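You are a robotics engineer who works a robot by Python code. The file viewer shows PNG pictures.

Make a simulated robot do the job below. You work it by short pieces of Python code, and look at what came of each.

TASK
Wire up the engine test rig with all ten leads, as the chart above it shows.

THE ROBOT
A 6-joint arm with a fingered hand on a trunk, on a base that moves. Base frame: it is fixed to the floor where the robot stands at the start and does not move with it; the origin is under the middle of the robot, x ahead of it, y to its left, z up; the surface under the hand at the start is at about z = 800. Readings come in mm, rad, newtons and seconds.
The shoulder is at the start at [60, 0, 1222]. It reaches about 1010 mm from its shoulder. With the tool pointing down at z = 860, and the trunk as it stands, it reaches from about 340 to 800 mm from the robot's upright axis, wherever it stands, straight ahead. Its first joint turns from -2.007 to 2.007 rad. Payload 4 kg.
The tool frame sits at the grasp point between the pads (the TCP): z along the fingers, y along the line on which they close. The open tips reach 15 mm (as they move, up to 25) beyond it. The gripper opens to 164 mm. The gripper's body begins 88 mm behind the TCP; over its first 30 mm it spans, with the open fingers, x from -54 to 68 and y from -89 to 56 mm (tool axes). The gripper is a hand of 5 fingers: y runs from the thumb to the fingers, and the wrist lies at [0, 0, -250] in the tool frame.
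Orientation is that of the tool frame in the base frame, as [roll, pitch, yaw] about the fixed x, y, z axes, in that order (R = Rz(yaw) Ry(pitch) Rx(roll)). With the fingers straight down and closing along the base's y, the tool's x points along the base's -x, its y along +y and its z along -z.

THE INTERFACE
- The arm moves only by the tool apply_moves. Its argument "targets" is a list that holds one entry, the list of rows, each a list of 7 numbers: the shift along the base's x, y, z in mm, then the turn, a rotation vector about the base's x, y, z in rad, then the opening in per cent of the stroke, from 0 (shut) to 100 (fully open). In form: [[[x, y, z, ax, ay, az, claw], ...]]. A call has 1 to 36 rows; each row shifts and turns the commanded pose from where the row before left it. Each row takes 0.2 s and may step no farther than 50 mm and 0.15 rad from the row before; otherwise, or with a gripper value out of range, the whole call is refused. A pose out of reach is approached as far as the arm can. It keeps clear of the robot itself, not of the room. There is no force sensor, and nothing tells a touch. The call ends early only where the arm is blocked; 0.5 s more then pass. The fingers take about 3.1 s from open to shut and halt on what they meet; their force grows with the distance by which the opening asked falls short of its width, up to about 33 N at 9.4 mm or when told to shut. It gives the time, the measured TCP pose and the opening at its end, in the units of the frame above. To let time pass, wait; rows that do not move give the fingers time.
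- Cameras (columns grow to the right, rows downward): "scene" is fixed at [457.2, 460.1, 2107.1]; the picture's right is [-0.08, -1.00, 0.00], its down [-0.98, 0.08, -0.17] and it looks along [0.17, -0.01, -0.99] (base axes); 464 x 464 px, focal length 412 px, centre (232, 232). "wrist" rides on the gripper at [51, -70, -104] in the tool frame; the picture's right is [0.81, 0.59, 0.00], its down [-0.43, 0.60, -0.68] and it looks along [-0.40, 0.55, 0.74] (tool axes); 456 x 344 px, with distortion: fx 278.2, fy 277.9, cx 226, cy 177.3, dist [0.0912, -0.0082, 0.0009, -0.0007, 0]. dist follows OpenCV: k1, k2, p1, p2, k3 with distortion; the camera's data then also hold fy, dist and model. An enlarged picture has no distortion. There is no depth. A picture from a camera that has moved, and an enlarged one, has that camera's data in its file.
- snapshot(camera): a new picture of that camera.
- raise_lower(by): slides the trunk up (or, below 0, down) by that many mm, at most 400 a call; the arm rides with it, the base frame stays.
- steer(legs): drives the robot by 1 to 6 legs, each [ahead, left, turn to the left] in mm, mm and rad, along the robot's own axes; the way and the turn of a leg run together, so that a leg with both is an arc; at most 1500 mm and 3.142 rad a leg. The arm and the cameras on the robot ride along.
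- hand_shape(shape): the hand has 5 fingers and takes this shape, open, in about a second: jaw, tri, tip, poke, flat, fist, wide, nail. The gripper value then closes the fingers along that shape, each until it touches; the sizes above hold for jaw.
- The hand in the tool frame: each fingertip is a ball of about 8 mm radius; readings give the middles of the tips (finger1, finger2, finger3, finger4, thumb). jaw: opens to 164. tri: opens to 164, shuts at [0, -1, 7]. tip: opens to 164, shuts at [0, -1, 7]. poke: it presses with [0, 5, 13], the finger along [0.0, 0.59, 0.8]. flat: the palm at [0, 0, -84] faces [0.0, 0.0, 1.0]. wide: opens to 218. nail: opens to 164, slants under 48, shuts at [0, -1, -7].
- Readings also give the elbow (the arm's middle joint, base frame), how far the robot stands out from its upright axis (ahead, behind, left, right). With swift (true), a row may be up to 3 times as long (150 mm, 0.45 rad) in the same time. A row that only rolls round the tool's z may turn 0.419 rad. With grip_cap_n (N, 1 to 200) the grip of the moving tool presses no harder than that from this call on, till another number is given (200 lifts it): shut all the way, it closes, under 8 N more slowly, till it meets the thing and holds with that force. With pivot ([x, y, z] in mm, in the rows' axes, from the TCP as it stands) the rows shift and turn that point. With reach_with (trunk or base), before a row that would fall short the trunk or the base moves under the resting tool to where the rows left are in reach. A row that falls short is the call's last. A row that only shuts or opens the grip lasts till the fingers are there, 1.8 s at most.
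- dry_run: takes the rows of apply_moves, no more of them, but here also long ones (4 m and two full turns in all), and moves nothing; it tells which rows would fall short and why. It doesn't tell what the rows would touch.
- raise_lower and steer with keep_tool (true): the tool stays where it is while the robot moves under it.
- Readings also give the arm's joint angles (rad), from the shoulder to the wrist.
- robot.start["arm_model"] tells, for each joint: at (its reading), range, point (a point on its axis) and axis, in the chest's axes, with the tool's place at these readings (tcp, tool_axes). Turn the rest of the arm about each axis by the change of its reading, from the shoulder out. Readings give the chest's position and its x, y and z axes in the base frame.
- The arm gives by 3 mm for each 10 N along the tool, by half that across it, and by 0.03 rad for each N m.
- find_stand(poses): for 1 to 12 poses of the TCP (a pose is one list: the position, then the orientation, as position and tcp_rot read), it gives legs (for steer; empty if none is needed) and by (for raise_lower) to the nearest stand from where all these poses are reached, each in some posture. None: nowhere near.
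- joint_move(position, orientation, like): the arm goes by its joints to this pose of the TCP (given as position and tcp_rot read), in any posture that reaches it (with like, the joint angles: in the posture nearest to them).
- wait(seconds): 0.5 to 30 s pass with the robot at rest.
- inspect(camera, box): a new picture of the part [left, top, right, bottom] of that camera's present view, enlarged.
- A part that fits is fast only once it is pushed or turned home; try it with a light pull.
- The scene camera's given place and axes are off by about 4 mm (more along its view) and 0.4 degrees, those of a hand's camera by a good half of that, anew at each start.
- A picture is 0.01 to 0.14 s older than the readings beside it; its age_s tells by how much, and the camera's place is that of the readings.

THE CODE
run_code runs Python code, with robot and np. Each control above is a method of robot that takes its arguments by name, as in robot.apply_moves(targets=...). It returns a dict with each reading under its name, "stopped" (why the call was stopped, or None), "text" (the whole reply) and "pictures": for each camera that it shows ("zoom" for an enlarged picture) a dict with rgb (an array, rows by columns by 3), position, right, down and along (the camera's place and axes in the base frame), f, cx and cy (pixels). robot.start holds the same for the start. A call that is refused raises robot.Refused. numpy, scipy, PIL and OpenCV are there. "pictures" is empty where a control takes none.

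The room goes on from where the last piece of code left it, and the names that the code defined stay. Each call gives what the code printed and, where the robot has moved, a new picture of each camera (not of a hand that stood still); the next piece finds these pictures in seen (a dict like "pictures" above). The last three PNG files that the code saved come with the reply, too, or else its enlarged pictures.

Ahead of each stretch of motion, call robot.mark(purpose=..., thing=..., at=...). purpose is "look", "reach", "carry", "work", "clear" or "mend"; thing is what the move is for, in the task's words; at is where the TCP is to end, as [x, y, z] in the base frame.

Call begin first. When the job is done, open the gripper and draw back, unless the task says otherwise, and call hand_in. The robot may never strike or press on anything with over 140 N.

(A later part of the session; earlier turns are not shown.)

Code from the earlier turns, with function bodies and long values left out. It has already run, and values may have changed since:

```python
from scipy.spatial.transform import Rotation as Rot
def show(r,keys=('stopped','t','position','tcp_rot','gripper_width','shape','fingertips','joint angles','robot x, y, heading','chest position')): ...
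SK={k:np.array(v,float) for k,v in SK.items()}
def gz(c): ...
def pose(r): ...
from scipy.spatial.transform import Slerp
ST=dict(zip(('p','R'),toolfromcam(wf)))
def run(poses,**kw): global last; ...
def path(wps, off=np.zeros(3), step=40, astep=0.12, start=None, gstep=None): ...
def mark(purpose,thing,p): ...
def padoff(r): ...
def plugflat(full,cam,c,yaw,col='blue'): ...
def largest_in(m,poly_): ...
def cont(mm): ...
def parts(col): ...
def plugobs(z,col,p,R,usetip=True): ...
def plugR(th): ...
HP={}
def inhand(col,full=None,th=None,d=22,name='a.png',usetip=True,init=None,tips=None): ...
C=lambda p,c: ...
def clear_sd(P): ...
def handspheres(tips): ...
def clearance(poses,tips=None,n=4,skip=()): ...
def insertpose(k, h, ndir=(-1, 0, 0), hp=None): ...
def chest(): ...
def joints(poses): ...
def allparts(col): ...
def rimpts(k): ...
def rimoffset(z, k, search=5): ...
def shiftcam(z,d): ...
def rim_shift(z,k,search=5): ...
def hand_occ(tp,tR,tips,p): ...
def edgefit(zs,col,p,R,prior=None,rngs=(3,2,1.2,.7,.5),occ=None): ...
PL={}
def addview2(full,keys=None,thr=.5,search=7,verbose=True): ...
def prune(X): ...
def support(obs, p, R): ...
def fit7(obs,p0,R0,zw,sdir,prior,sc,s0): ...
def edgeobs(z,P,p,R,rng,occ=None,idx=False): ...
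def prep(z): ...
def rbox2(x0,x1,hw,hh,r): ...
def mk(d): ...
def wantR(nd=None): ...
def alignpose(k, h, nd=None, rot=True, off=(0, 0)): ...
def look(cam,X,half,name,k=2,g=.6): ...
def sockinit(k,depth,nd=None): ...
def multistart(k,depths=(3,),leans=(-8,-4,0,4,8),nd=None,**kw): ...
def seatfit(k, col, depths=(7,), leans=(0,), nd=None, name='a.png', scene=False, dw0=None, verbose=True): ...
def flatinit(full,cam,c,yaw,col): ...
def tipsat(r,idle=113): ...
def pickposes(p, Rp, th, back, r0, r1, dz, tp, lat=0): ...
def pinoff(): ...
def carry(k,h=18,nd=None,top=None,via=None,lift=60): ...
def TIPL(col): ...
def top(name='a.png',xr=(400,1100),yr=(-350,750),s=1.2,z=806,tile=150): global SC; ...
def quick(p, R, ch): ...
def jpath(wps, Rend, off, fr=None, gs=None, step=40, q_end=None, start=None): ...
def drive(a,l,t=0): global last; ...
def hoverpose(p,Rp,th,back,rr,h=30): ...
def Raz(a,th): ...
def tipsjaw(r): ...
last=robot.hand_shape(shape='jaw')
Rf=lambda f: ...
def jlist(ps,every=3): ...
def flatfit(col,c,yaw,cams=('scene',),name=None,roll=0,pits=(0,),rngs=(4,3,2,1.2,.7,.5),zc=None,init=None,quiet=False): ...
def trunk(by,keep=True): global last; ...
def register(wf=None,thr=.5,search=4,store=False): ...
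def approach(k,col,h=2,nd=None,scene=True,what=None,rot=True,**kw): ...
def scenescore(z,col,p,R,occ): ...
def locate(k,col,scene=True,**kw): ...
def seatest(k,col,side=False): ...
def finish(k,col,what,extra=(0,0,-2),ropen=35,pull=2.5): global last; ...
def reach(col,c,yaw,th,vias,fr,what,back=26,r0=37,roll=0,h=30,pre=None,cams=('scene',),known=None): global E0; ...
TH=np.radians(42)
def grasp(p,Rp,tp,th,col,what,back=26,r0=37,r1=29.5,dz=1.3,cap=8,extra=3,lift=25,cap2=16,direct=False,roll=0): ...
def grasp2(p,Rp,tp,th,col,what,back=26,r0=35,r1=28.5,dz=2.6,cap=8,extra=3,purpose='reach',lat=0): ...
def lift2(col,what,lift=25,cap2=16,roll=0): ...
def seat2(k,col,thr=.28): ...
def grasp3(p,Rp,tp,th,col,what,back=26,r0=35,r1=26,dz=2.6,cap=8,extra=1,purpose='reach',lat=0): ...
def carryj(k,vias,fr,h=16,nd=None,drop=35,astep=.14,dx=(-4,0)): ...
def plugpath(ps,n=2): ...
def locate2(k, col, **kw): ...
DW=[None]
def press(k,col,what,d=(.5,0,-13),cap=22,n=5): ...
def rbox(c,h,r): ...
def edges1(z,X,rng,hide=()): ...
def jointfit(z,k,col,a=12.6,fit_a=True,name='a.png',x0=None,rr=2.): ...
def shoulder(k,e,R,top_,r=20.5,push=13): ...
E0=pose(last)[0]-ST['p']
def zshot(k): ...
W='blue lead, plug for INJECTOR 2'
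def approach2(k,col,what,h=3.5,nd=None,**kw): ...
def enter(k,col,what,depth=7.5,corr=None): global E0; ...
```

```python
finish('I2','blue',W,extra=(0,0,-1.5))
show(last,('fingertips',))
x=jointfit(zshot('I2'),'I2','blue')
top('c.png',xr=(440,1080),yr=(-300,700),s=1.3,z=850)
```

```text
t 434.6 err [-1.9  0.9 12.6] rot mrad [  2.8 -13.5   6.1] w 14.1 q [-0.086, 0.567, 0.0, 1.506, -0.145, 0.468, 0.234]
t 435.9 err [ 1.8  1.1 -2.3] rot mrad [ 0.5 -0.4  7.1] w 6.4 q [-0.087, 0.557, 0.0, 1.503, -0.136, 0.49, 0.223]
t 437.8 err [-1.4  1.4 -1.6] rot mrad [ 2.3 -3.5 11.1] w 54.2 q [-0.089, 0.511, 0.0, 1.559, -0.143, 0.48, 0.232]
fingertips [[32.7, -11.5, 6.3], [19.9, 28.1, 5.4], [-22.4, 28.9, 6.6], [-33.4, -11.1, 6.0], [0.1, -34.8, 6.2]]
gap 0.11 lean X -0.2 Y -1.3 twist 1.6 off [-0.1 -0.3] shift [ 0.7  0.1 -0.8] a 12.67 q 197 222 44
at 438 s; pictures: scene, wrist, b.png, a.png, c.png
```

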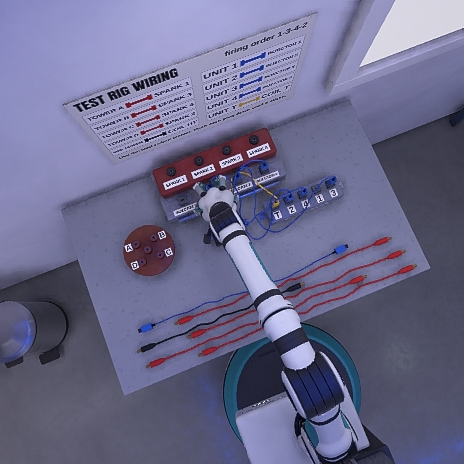

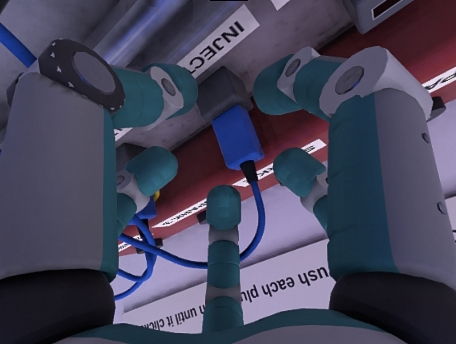

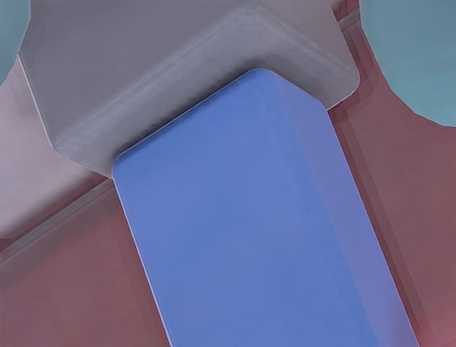

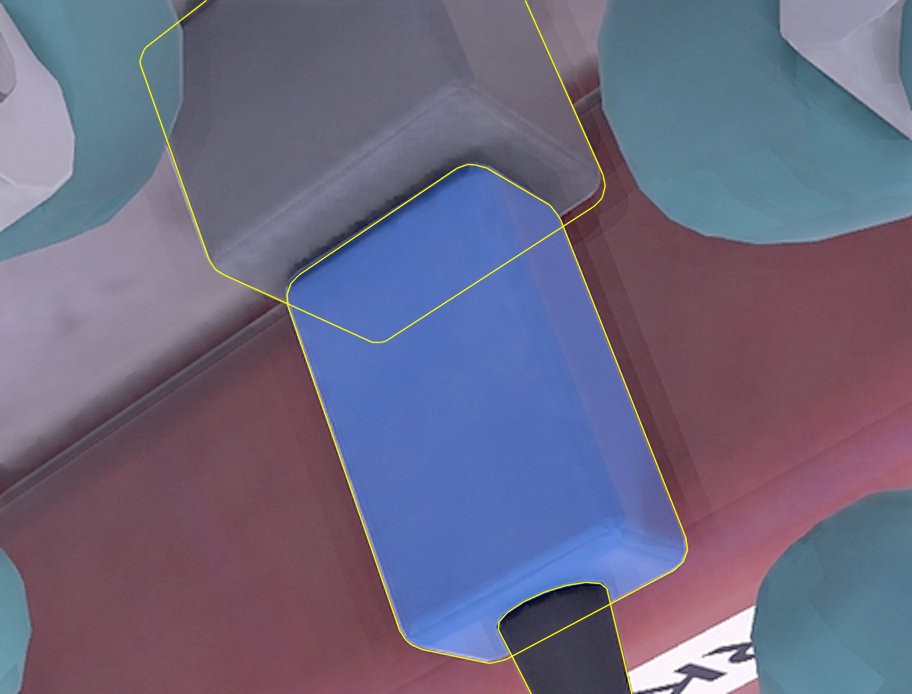

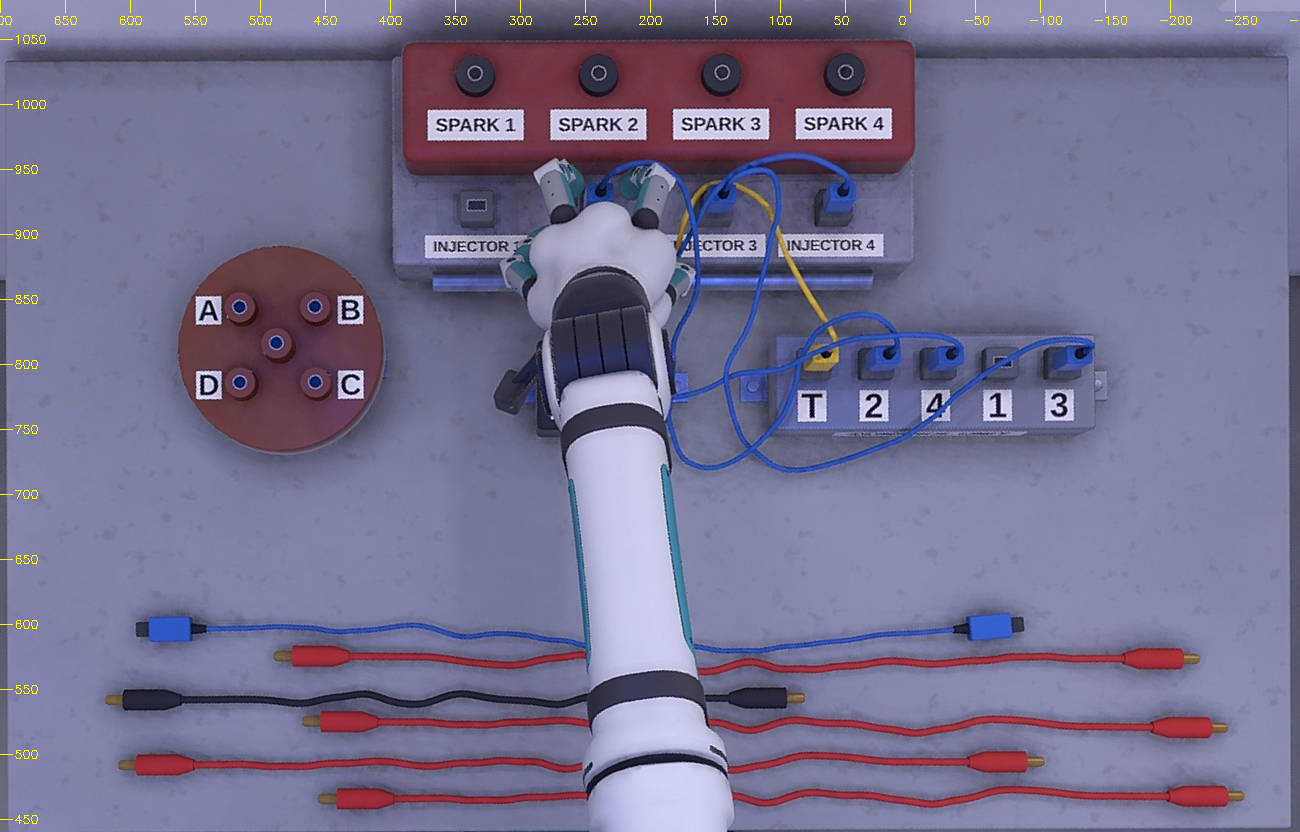

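```python
W='last blue lead, plug for INJECTOR 1'
cur=ST['p']+ST['R']@padoff(35)
p,Rp,tp=reach('blue',(597,578),90,TH,[(780,330,1020),(650,480,950)],[.25,.75],W,r0=35,pre=[cur+[-35,0,35]])
top('b.png',xr=(560,1080),yr=(-200,520),s=1.5,z=880)
```

```text
flat blue [596.7 594.  806.8] yaw 90.5 pitch 0.3 roll 0.3 q 240 242
{'err': np.float64(0.0), 'margin': np.float64(0.41), 'j6min': np.float64(0.5), 'dq': np.float64(0.12), 'end': [-0.47, 0.39, 0.0, 1.97, 1.09, 0.75, 1.2]} 20 [('plugCT', (26.9, 'f5', 0)), ('plugI2', (28.9, 'f2', 0)), ('table', (30.5, 'f2', 18)), ('HT', (46.2, 'f5', 0))] down: [('table', (0.5, 'f2', 0)), ('cap', (88.0, 'f1', 0)), ('TD', (115.4, 'f1', 0)), ('TC', (134.7, 'palm', 0))]
t 442.2 err [ 0.4  0.4 -0.8] rot mrad [-4.4 -1.   2.5] w 53.7 q [-0.468, 0.387, 0.0, 1.967, 1.079, 0.749, 1.204]
flat blue [595.9 594.3 806.1] yaw 90.4 pitch -0.5 roll 0.3 q 205 205
at 442 s; pictures: scene, wrist, c.png, a.png, b.png
```

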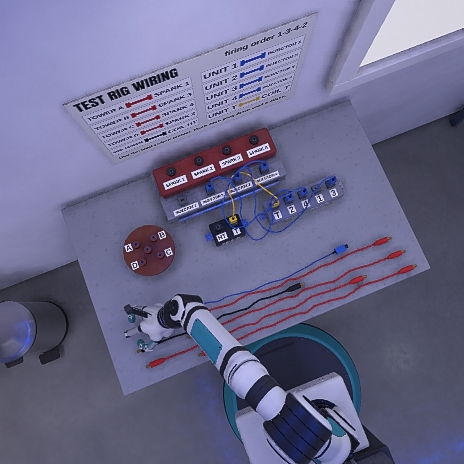

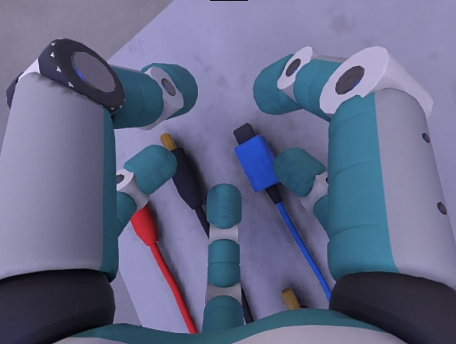

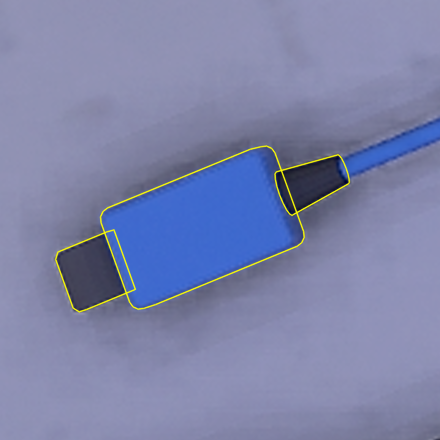

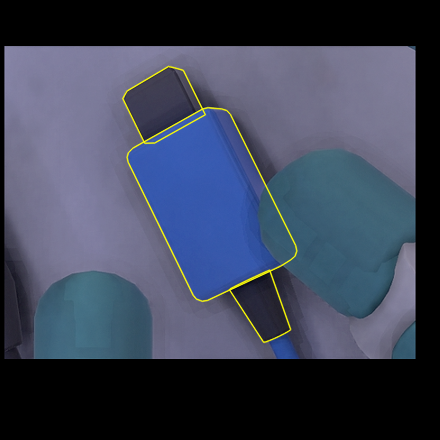

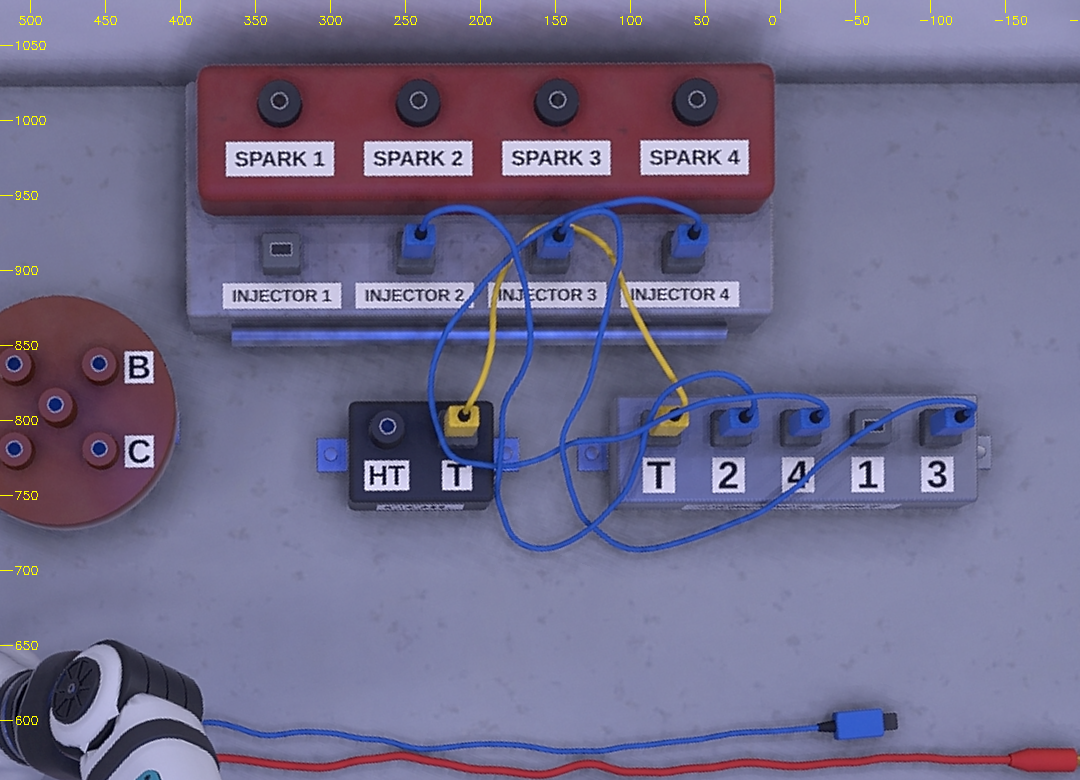

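```python
ok=grasp3(p,Rp,tp,TH,'blue',W)
if ok:
    lift2('blue',W,cap2=14);print(PL['p'])
    ps,J=carryj('I1',[(625,490,920),(720,370,1000),(840,325,1010)],[.15,.6,.92],h=18,dx=(-3,0));plugpath(ps)
else: look('wrist',p-Rp[:,0]*16,45,'a.png',1,.6)
```

```text
t 450.1 err [-0.   1.2 -0.1] rot mrad [-5.4 -5.   4.1] w 35.4 q [-0.464, 0.442, 0.0, 1.991, 1.154, 0.716, 1.098]
fingertips [[12.9, -4.3, 2.0], [15.8, 15.3, 2.6], [-14.9, 13.6, 2.8], [-14.7, -4.8, 1.8], [0.4, -18.9, 2.9]]
squeeze on: True
t 451.4 err [-0.6  1.   0.5] rot mrad [-5.4 -5.   4.1] w 33.9 q [-0.466, 0.391, 0.0, 1.986, 1.098, 0.74, 1.173]
fingertips [[13.6, -3.8, 1.1], [14.9, 13.0, 3.3], [-15.1, 11.3, 2.1], [-11.8, -3.5, -0.4], [0.6, -13.4, 1.0]]
theta 44.6 yaw 1.5 roll 3.6 q 95/95 tips [-26.9 -15.1   3.4] [-27.3  14.9   3.5] [-10.1   0.8  22.6] dw [-0.  0. -0.] []
[594.4 600.3 838.3]
{'err': np.float64(0.0), 'margin': np.float64(0.34), 'j6min': np.float64(0.26), 'dq': np.float64(0.12), 'end': [-0.22, 0.51, 0.0, 1.61, -0.49, 0.26, 0.56]} 20 [('I1', (32.5, 'f5', 18)), ('cover', (33.2, 'f2', 18)), ('plugI2', (46.3, 'f4', 18)), ('engine', (49.8, 'f5', 18))] seated: [('I1', (5.4, 'f5', 0)), ('engine', (18.9, 'f5', 0)), ('cover', (21.4, 'f3', 0)), ('rail', (28.6, 'f5', 0))]
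[600. 597. 851.] [ 0.   1.  -0.1]
[620. 540. 898.] [-0.   1.  -0.2]
[643. 499. 922.] [-0.1  0.9 -0.3]
[668. 463. 938.] [-0.1  0.9 -0.5]
[695. 425. 954.] [-0.1  0.8 -0.7]
[728. 390. 968.] [-0.1  0.6 -0.8]
[777. 363. 969.] [-0.1  0.4 -0.9]
[829. 338. 971.] [-0.   0.2 -1. ]
[892. 332. 944.] [ 0.  0. -1.]
[913. 333. 908.] [ 0.  0. -1.]
[914. 333. 899.] [ 0.  0. -1.]
at 452 s; pictures: scene, wrist, a.png
```

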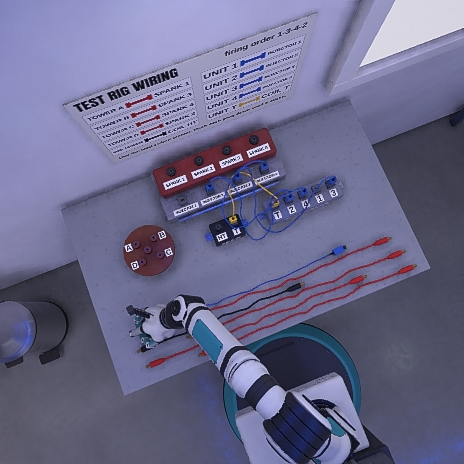

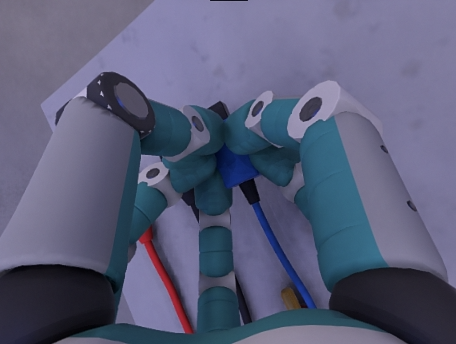

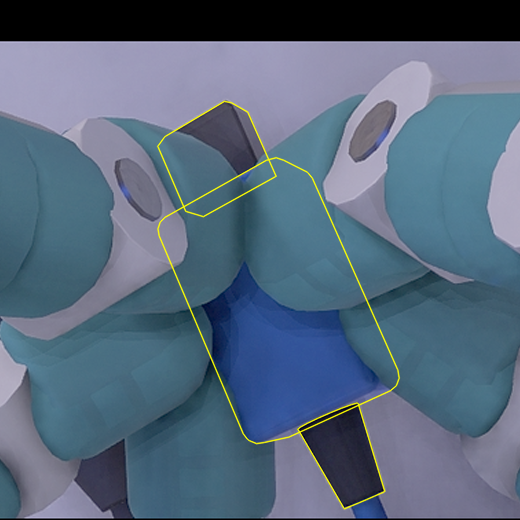

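```python
mark('carry',W,ps[-1][0]);r=run(ps);show(r,('fingertips',))
PL['dw']=np.zeros(3);locate2('I1','blue',ths=(-4,3,10))
top('c.png',xr=(500,1080),yr=(-200,560),s=1.4,z=880)
```

```text
t 456.3 err [-0.4  0.  -1.4] rot mrad [-1.6 -2.1  7.7] w 28.3 q [-0.222, 0.499, 0.0, 1.625, -0.478, 0.257, 0.543]
fingertips [[12.1, -4.5, 1.5], [14.5, 9.4, 3.2], [-14.5, 9.1, 2.8], [-11.2, -4.1, 2.5], [0.0, -12.1, 0.1]]
reg ['I1'] own rim [ 0.3 -0.5  0.9] 0.7
scene s 1.5 score 1121.0 at 0 1042.0
theta 56.1 yaw 2.0 roll 2.5 q 85/89 tips [-27.4 -15.5   5.9] [-28.6  13.5   5.1] [-18.5   0.1  24.8] dw [ 1.6 -0.9  0.3] []
  tip-sock [ 7.7  0.2 16.2] lean [11.4  1.3] twist 2.0 pin-sock [-5.4  0.1 53.4]
at 461 s; pictures: scene, wrist, a.png, b.png, c.png
```

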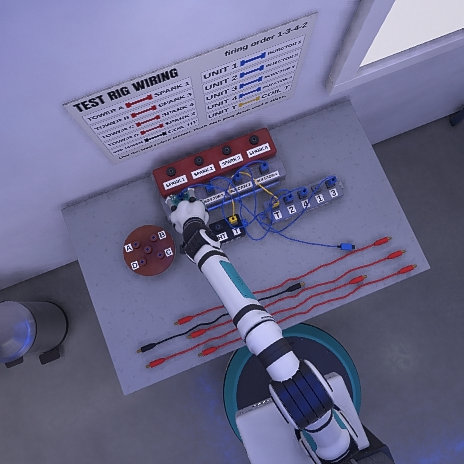

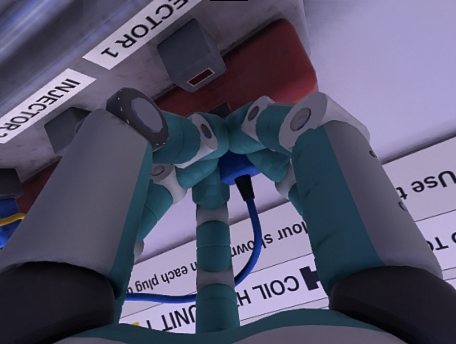

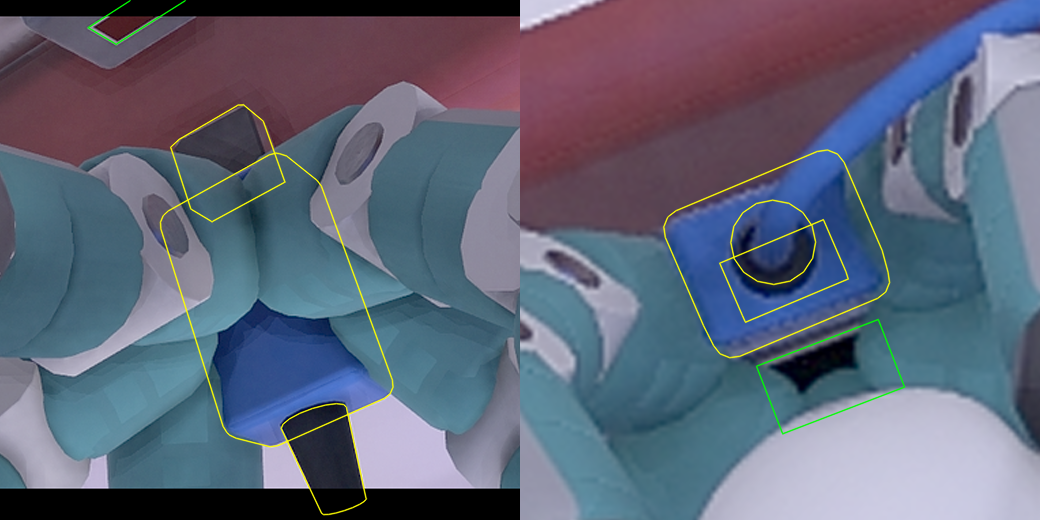

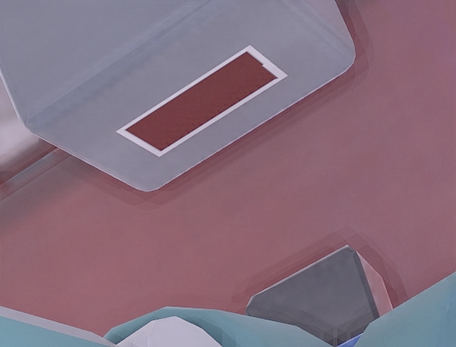

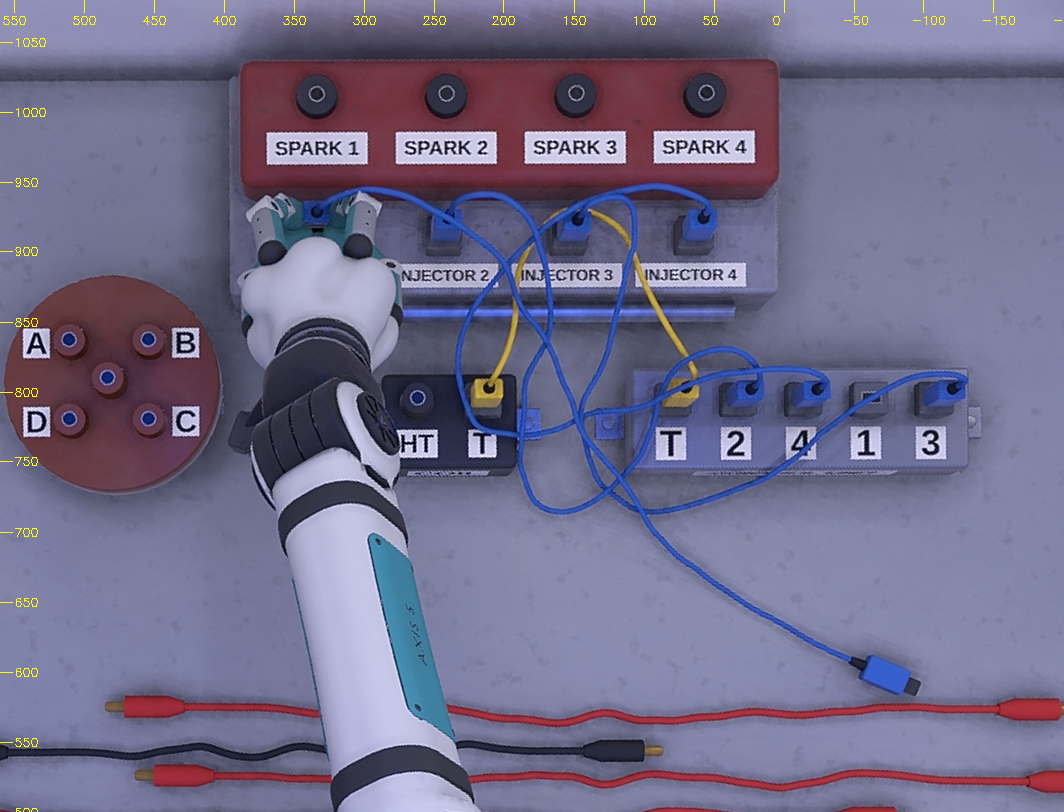

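```python
approach2('I1','blue',W,ths=(0,4))
```

```text
{'err': np.float64(0.0), 'margin': np.float64(0.83), 'j6min': np.float64(0.3), 'dq': np.float64(0.09), 'end': [-0.23, 0.59, 0.0, 1.43, -0.25, 0.56, 0.34]} [('cover', (27.1, 'f3', 5)), ('I1', (27.8, 'f5', 5)), ('plugI2', (46.9, 'f4', 5)), ('engine', (48.1, 'f5', 5))]
t 462.6 err [ 0.3 -0.1 -0. ] rot mrad [ 1.5 -5.2 10.7] w 20.3 q [-0.225, 0.574, 0.0, 1.445, -0.234, 0.545, 0.319]
fingertips [[10.8, -3.5, 3.3], [15.3, 9.8, 4.8], [-14.3, 6.7, 4.6], [-11.1, -4.5, 3.3], [0.1, -9.2, 2.4]]
reg ['I1', 'S2'] own rim [0.1 0.2 0. ] 0.56
scene s 1.5 score 62.0 at 0 -45.0
theta 59.0 yaw 1.4 roll 5.7 q 98/100 tips [-26.4 -15.7   4.5] [-25.7  14.1   4.3] [-19.    1.4  20.4] dw [-0.3  0.3  0.3] []
  tip-sock [0.8 0.2 5.6] lean [ 3.1 -0.5] twist -2.8 pin-sock [-5.6  1.6 42.4]
at 466 s; pictures: scene, wrist, a.png, b.png
```

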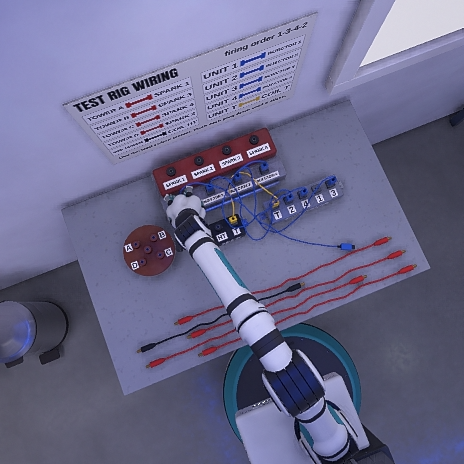

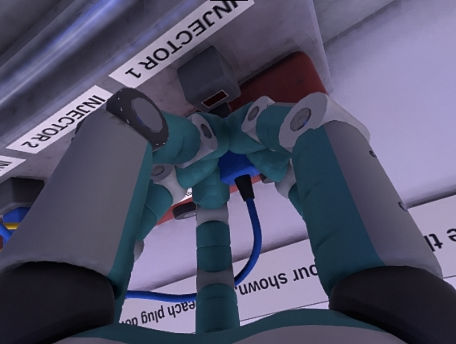

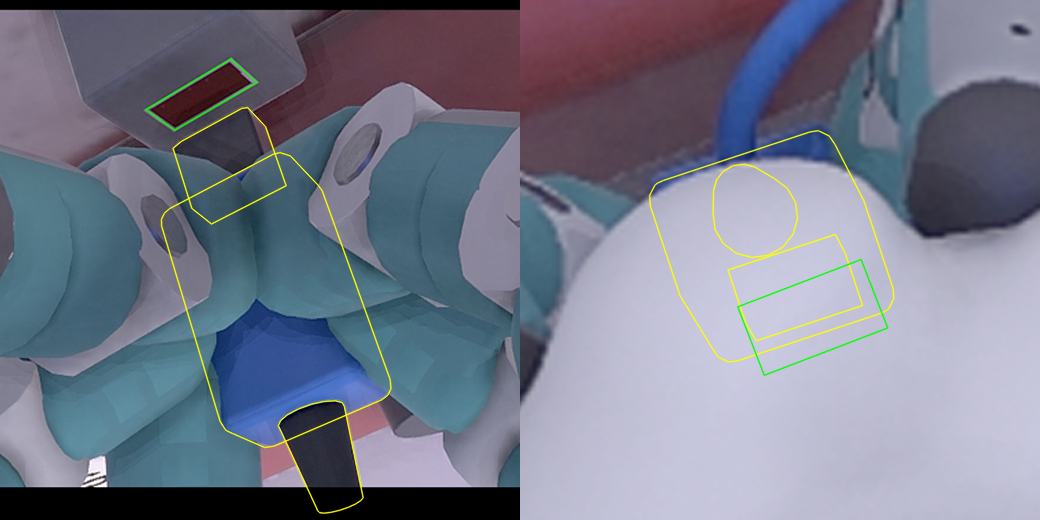

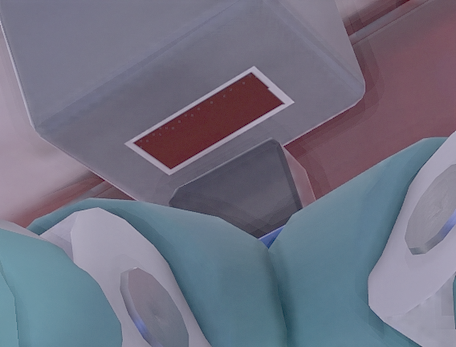

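```python
def enter2(k,col,what,depth=7.5,bias=(0,0),nd=None,frac=1.):
    global E0
    E0=pose(last)[0]-ST['p'];h=(PL['tip']-SK[k])[2];p1,R1=alignpose(k,0,nd,off=bias);L=TIPL(col);o=HP['p']+HP['R'][:,0]*L
    t1=p1+R1@o;t0=ST['p']+ST['R']@o;sl=Slerp([0,1],Rot.from_matrix([ST['R'],R1]));ps=[]
    for f,z in ((.6,h*.7),(1,h*.35),(1,.3),(1,-2.5),(1,-5.2),(1,-depth)):
        R=sl(f).as_matrix();t=t0+(t1-t0)*f;t[2]=t1[2]+z;ps.append((t-R@o,R,0))
    mark('work',what,ps[-1][0]);r=run(ps);show(r,('fingertips',));print('gives',pose(r)[0]-ST['p']-E0)
    DW[0]=PL['dw'].copy();hp=dict(HP)
    locate(k,col,scene=False,rim=False,dw0=DW[0],rngs=(1.2,.8,.6,.5));look('wrist',SK[k]+[0,0,4],16,'b.png',1,.5)
enter2('I1','blue',W,bias=(-.5,.2))
```

```text
t 467.3 err [-1.4  1.3  2.6] rot mrad [ 4.3 -8.1  6.7] w 20.3 q [-0.204, 0.604, 0.0, 1.405, -0.12, 0.592, 0.171]
fingertips [[10.8, -3.5, 3.3], [15.3, 9.8, 4.8], [-14.9, 8.5, 3.9], [-11.1, -4.5, 3.3], [0.1, -9.2, 2.4]]
gives [-1.8  1.4  2.6]
theta 57.8 yaw 1.5 roll 4.0 q 99/101 tips [-25.5 -15.2   2.5] [-26.3  15.    2. ] [-17.8   1.4  18.7] dw [-0.3  0.3  0.3] []
  tip-sock [-3.2  0.2 -5.3] lean [-1.1  0.1] twist 1.6 pin-sock [-4.7  0.2 31.6]
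at 468 s; pictures: scene, wrist, a.png, b.png
```

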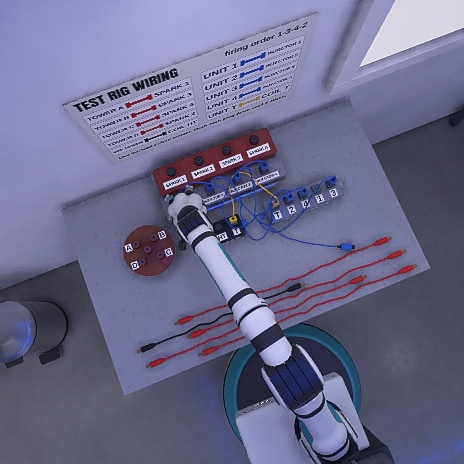

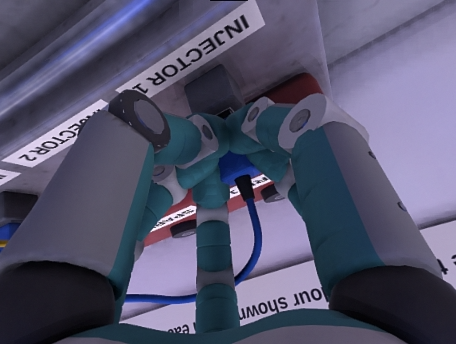

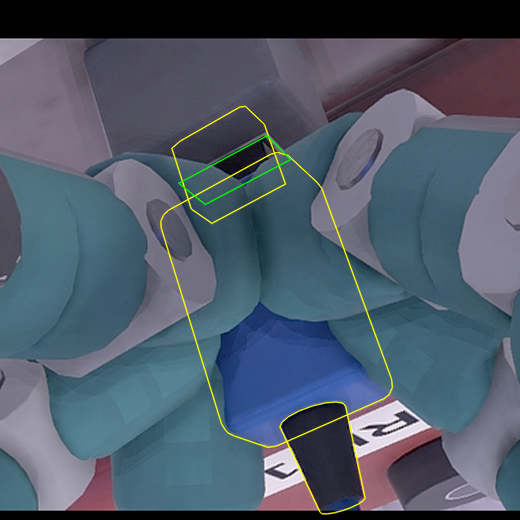

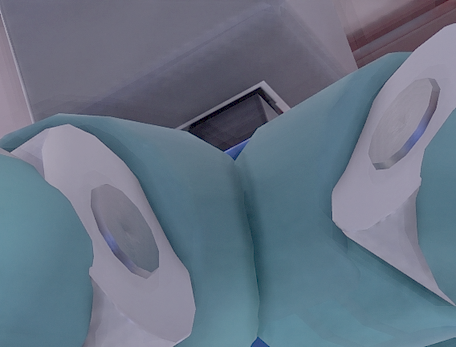

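```python
press('I1','blue',W,d=(1,0,-14.5))
```

```text
t 469.6 err [-2.2  1.5 12.7] rot mrad [  3.7 -12.2   7.8] w 18.2 q [-0.206, 0.614, 0.0, 1.41, -0.127, 0.571, 0.178]
fingertips [[10.8, -3.5, 3.3], [14.6, 8.5, 5.3], [-14.9, 7.3, 3.1], [-11.1, -4.5, 3.3], [-0.2, -6.7, 0.7]]
gives [-2.5  1.5 12.7]
theta 59.6 yaw 1.7 roll 5.2 q 78/78 tips [-25.  -15.2   6. ] [-27.2  14.4   5.5] [-21.8   1.1  20. ] dw [-0.3  0.3  0.3] []
  tip-sock [  0.    0.2 -12.2] lean [1.2 0.5] twist 0.5 pin-sock [-6.5  0.2 24.8]
at 471 s; pictures: scene, wrist, a.png, b.png
```

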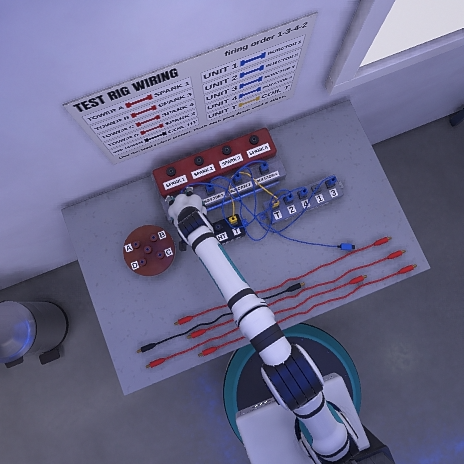

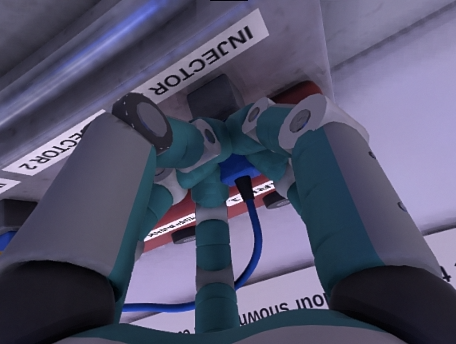

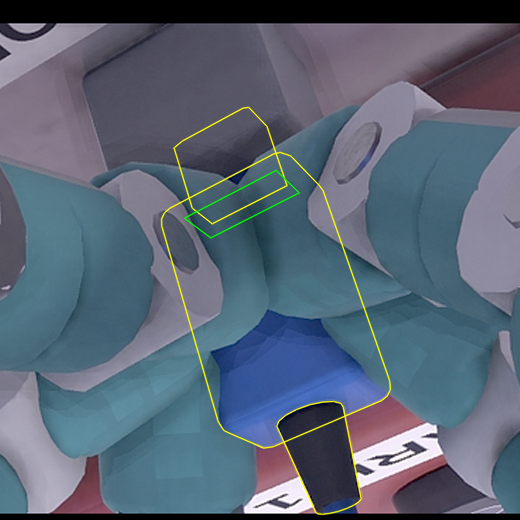

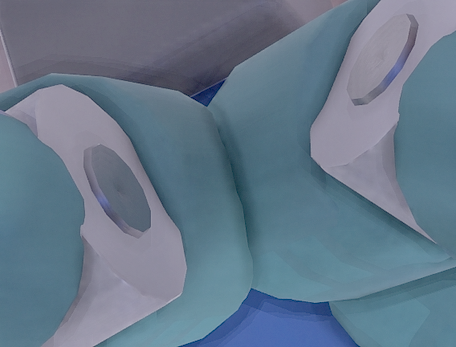

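```python
finish('I1','blue',W,extra=None)
show(last,('fingertips',))
x=jointfit(zshot('I1'),'I1','blue')
top('c.png',xr=(440,1080),yr=(-300,700),s=1.3,z=807)
```

```text
t 472.3 err [-0.4 -0.2 -2.8] rot mrad [1.4 1.7 4.5] w 16.1 q [-0.208, 0.604, 0.0, 1.41, -0.126, 0.593, 0.18]
t 473.6 err [-0.3 -0.2  1.5] rot mrad [ 3.8 -3.1  5.6] w 50.1 q [-0.211, 0.56, 0.0, 1.457, -0.127, 0.588, 0.183]
fingertips [[29.4, -9.4, 6.0], [17.6, 26.6, 6.0], [-16.1, 29.9, 5.6], [-29.9, -10.3, 6.0], [0.5, -32.9, 6.6]]
gap 0.59 lean X -0.8 Y -1.3 twist -0.9 off [-0.  -0.1] shift [-0.8 -0.1  0. ] a 12.85 q 220 225 45
at 474 s; pictures: scene, wrist, b.png, a.png, c.png
```

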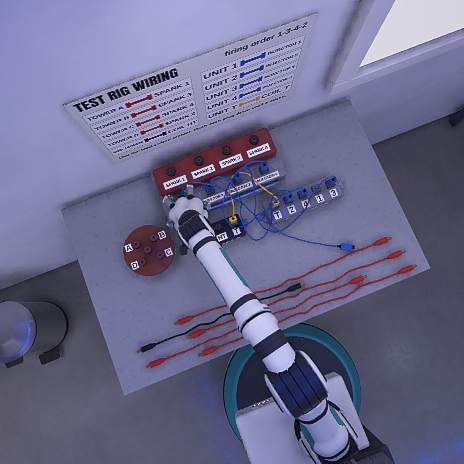

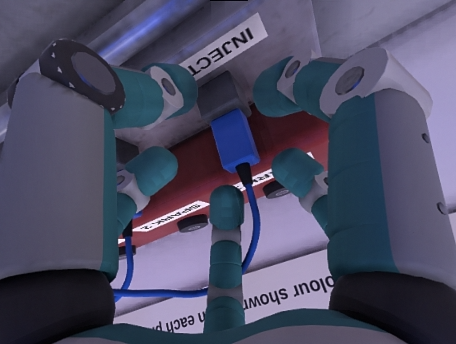

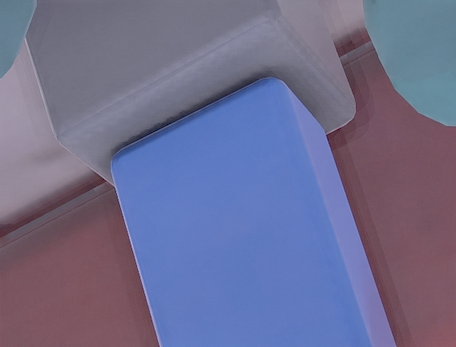

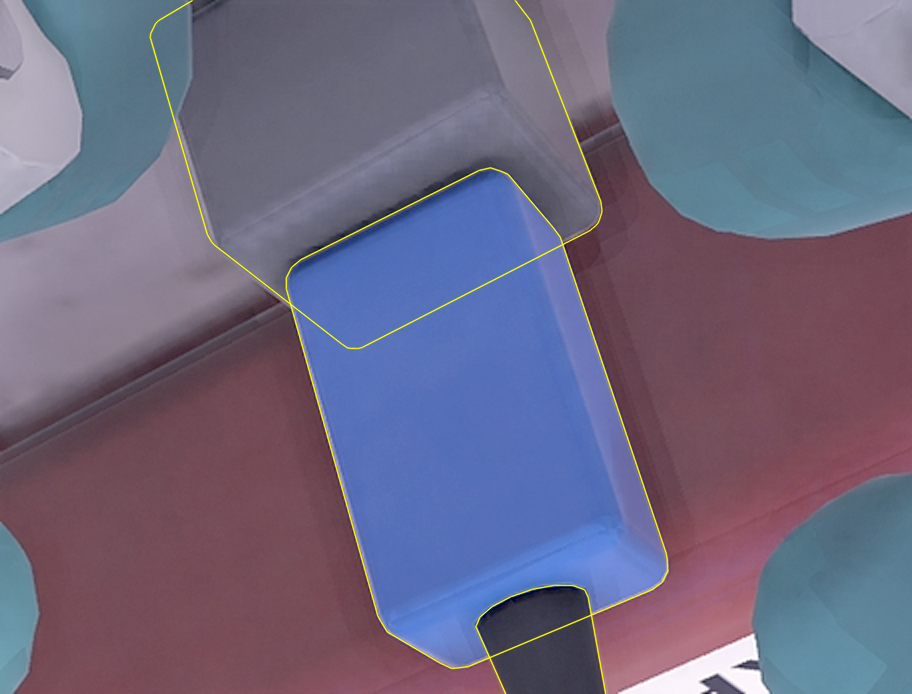

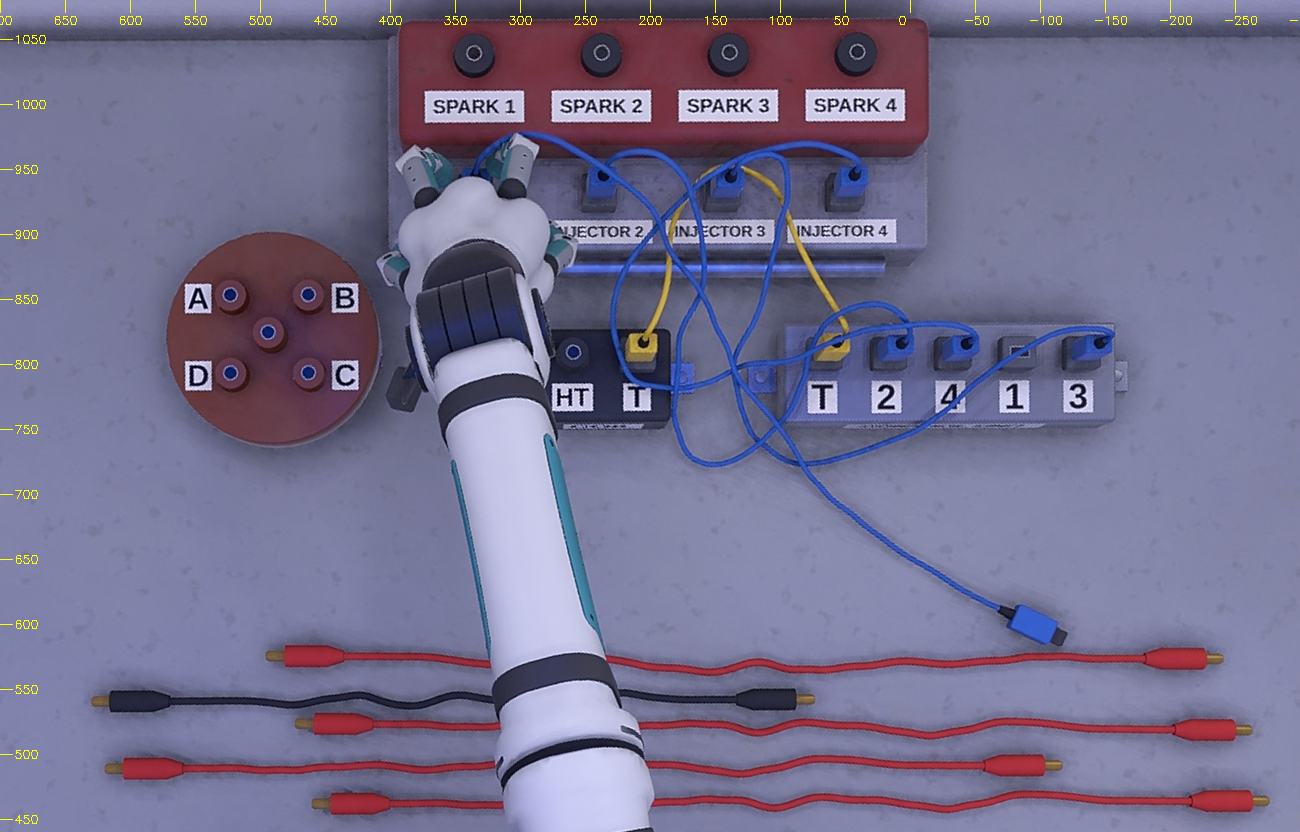

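```python
W='last blue lead, plug for UNIT 1'
cur=ST['p']+ST['R']@padoff(35)
p,Rp,tp=reach('blue',(599.5,-96),-115,TH,[(780,230,1030),(660,20,970)],[.25,.75],W,r0=35,pre=[cur+[-38,0,38]])
```

```text
flat blue [ 592.5 -108.8  806.8] yaw -115.5 pitch 0.1 roll 0.7 q 221 238
{'err': np.float64(0.0), 'margin': np.float64(0.28), 'j6min': np.float64(0.6), 'dq': np.float64(0.11), 'end': [0.28, 0.48, 0.0, 1.82, -0.82, 1.14, -0.95]} 20 [('plugI1', (26.3, 'f3', 0)), ('table', (30.5, 'f2', 18)), ('cover', (54.9, 'f3', 0)), ('plugI2', (59.6, 'f4', 0))] down: [('table', (0.5, 'f2', 0)), ('unit', (81.0, 'f3', 0)), ('plugU4', (113.2, 'palm', 0)), ('plugU2', (115.4, 'palm', 0))]
t 479.1 err [0.1 3.2 0.4] rot mrad [ 4.7 11.1 -2.1] w 54.4 q [0.281, 0.485, 0.0, 1.813, -0.808, 1.147, -0.956]
flat blue [ 592.1 -111.2  806.1] yaw -115.6 pitch -0.0 roll 0.9 q 202 202
at 479 s; pictures: scene, wrist, c.png, a.png
```

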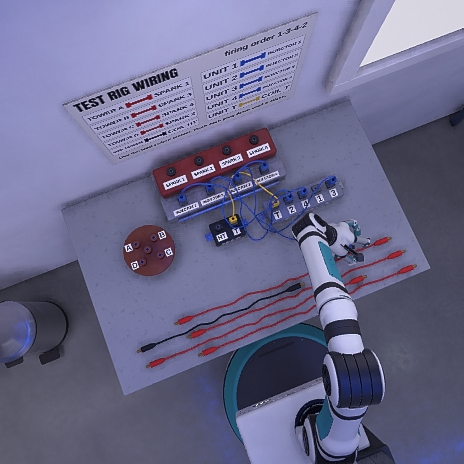

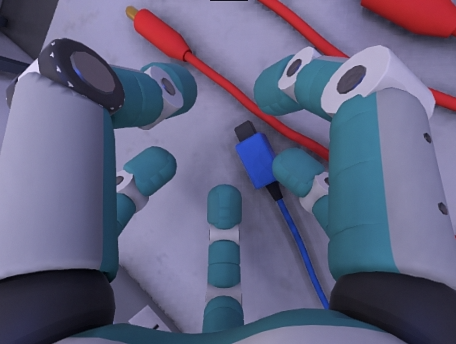

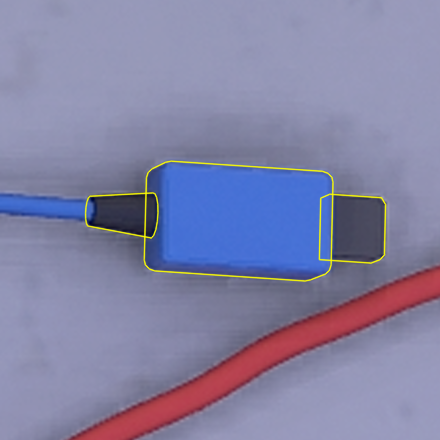

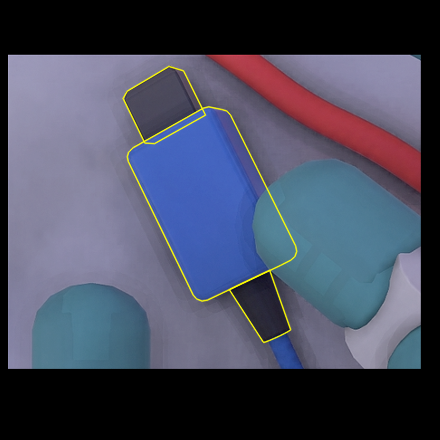

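```python
ok=grasp3(p,Rp,tp,TH,'blue',W)
if ok:
    lift2('blue',W,cap2=14);print(PL['p'])
    ps,J=carryj('U1',[(635,-70,910),(720,-62,985)],[.2,.7],h=18,dx=(10,0),drop=45);plugpath(ps)
else: look('wrist',p-Rp[:,0]*16,45,'a.png',1,.6)
```

```text
t 491.5 err [-0.4  0.7  1.4] rot mrad [ 4.7 11.1 -0.4] w 36.8 q [0.279, 0.548, 0.0, 1.817, -0.831, 1.101, -0.901]
fingertips [[17.7, -5.7, 2.5], [16.0, 14.2, 3.9], [-14.9, 13.8, 3.2], [-17.4, -6.1, 2.1], [-0.5, -19.0, 2.3]]
squeeze on: True
t 492.8 err [0.3 1.3 1.1] rot mrad [ 4.7 11.1 -0.4] w 36.5 q [0.281, 0.504, 0.0, 1.812, -0.815, 1.134, -0.942]
fingertips [[13.7, -4.6, -0.1], [16.4, 12.4, 2.1], [-15.2, 11.2, 1.9], [-12.8, -3.6, 0.9], [0.2, -13.9, 0.0]]
theta 41.7 yaw 0.8 roll 2.0 q 89/93 tips [-26.8 -16.4   2.8] [-26.5  15.2   2.7] [-8.8  0.7 21.3] dw [ 0. -0. -0.] []
[ 589.7 -116.7  840.2]
{'err': np.float64(0.0), 'margin': np.float64(0.31), 'j6min': np.float64(0.45), 'dq': np.float64(0.18), 'end': [0.56, 0.44, 0.0, 1.83, 1.32, 0.45, -1.73]} 18 [('plugU3', (17.1, 'f4', 16)), ('plugU4', (18.8, 'f1', 16)), ('U1', (30.9, 'f5', 16)), ('unit', (37.9, 'f5', 16))] seated: [('U1', (3.5, 'f5', 0)), ('unit', (7.3, 'f5', 0)), ('plugU4', (7.8, 'f2', 0)), ('plugU3', (8.9, 'f3', 0))]
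[ 589. -122.  847.] [-0.5 -0.9 -0.1]
[ 606. -108.  875.] [-0.5 -0.8 -0.3]
[627. -96. 897.] [-0.5 -0.7 -0.5]
[652. -89. 911.] [-0.4 -0.6 -0.7]
[679. -82. 926.] [-0.3 -0.5 -0.8]
[708. -74. 942.] [-0.2 -0.3 -0.9]
[757. -71. 934.] [-0.1 -0.1 -1. ]
[807. -70. 911.] [-0.  0. -1.]
[803. -71. 879.] [-0.  0. -1.]
[801. -71. 871.] [-0.  0. -1.]
at 493 s; pictures: scene, wrist, a.png
```

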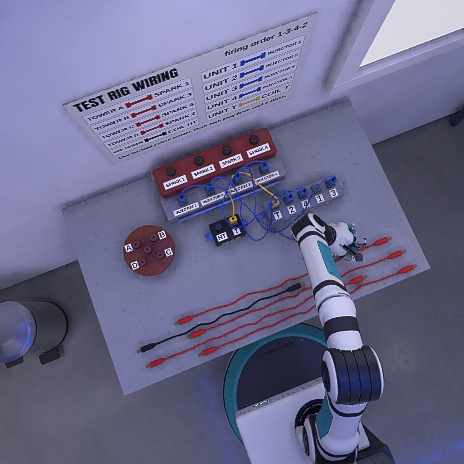

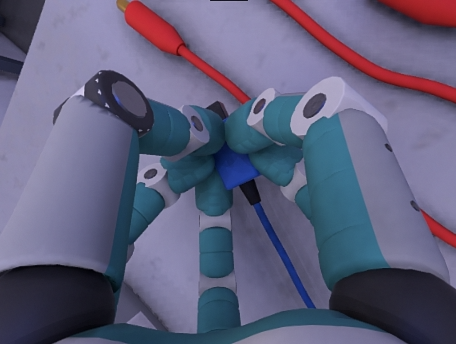

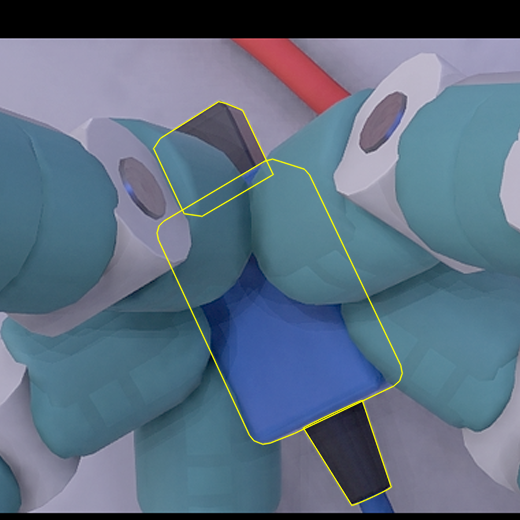

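```python
ps,J=carryj('U1',[(630,-78,900),(705,-72,925)],[.3,.85],h=19,dx=(-38,0),drop=4);plugpath(ps,1)
assert J['margin']>.1
mark('carry',W,ps[-1][0]);r=run(ps);show(r,('fingertips',))
PL['dw']=np.zeros(3);locate2('U1','blue',ths=(-4,3,10))
look('scene',SK['U1']+[0,0,20],90,'c.png',2,.6);
```

```text
{'err': np.float64(0.0), 'margin': np.float64(0.31), 'j6min': np.float64(0.45), 'dq': np.float64(0.24), 'end': [0.56, 0.44, 0.0, 1.83, 1.31, 0.45, -1.73]} 17 [('plugU3', (17.8, 'f4', 15)), ('plugU4', (19.4, 'f1', 15)), ('U1', (31.9, 'f5', 15)), ('unit', (38.9, 'f5', 15))] seated: [('U1', (3.5, 'f5', 0)), ('unit', (7.3, 'f5', 0)), ('plugU4', (7.8, 'f2', 0)), ('plugU3', (8.9, 'f3', 0))]
[ 587. -124.  844.] [-0.5 -0.9 -0.1]
[ 591. -120.  851.] [-0.5 -0.8 -0.2]
[ 596. -115.  857.] [-0.5 -0.8 -0.3]
[ 602. -110.  864.] [-0.5 -0.7 -0.4]
[ 608. -105.  871.] [-0.5 -0.7 -0.5]
[ 616. -100.  876.] [-0.5 -0.6 -0.6]
[627. -96. 877.] [-0.5 -0.5 -0.7]
[639. -93. 878.] [-0.5 -0.5 -0.8]
[652. -89. 879.] [-0.4 -0.4 -0.8]
[665. -85. 880.] [-0.3 -0.3 -0.9]
[678. -81. 882.] [-0.3 -0.2 -0.9]
[692. -78. 885.] [-0.2 -0.1 -1. ]
[713. -74. 885.] [-0.1 -0.1 -1. ]
[749. -72. 879.] [-0. -0. -1.]
[775. -71. 875.] [-0.  0. -1.]
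[792. -71. 873.] [-0.  0. -1.]
[801. -71. 872.] [-0.  0. -1.]
[801. -71. 872.] [-0.  0. -1.]
t 497.1 err [-0.3  1.4  1.1] rot mrad [ 4.3 -1.8  8.9] w 36.4 q [0.562, 0.433, 0.0, 1.834, 1.309, 0.459, -1.73]
fingertips [[13.9, -4.5, -1.0], [16.4, 12.4, 2.1], [-15.2, 11.2, 1.9], [-13.0, -4.8, 0.6], [0.2, -13.9, 0.0]]
reg ['U1'] own rim [0.2 0.  0.4] 0.78
scene s 1.0 score 1233.0 at 0 1149.0
theta 42.2 yaw 0.6 roll 1.8 q 92/94 tips [-27.  -16.3   2.8] [-26.6  15.3   2.8] [-9.1  0.7 21.5] dw [ 1.1 -0.2 -0. ] []
  tip-sock [ 0.7  0.1 19.3] lean [0.6 0.1] twist 0.7 pin-sock [-2.5  0.5 57.1]
at 500 s; pictures: scene, wrist, a.png, b.png, c.png
```

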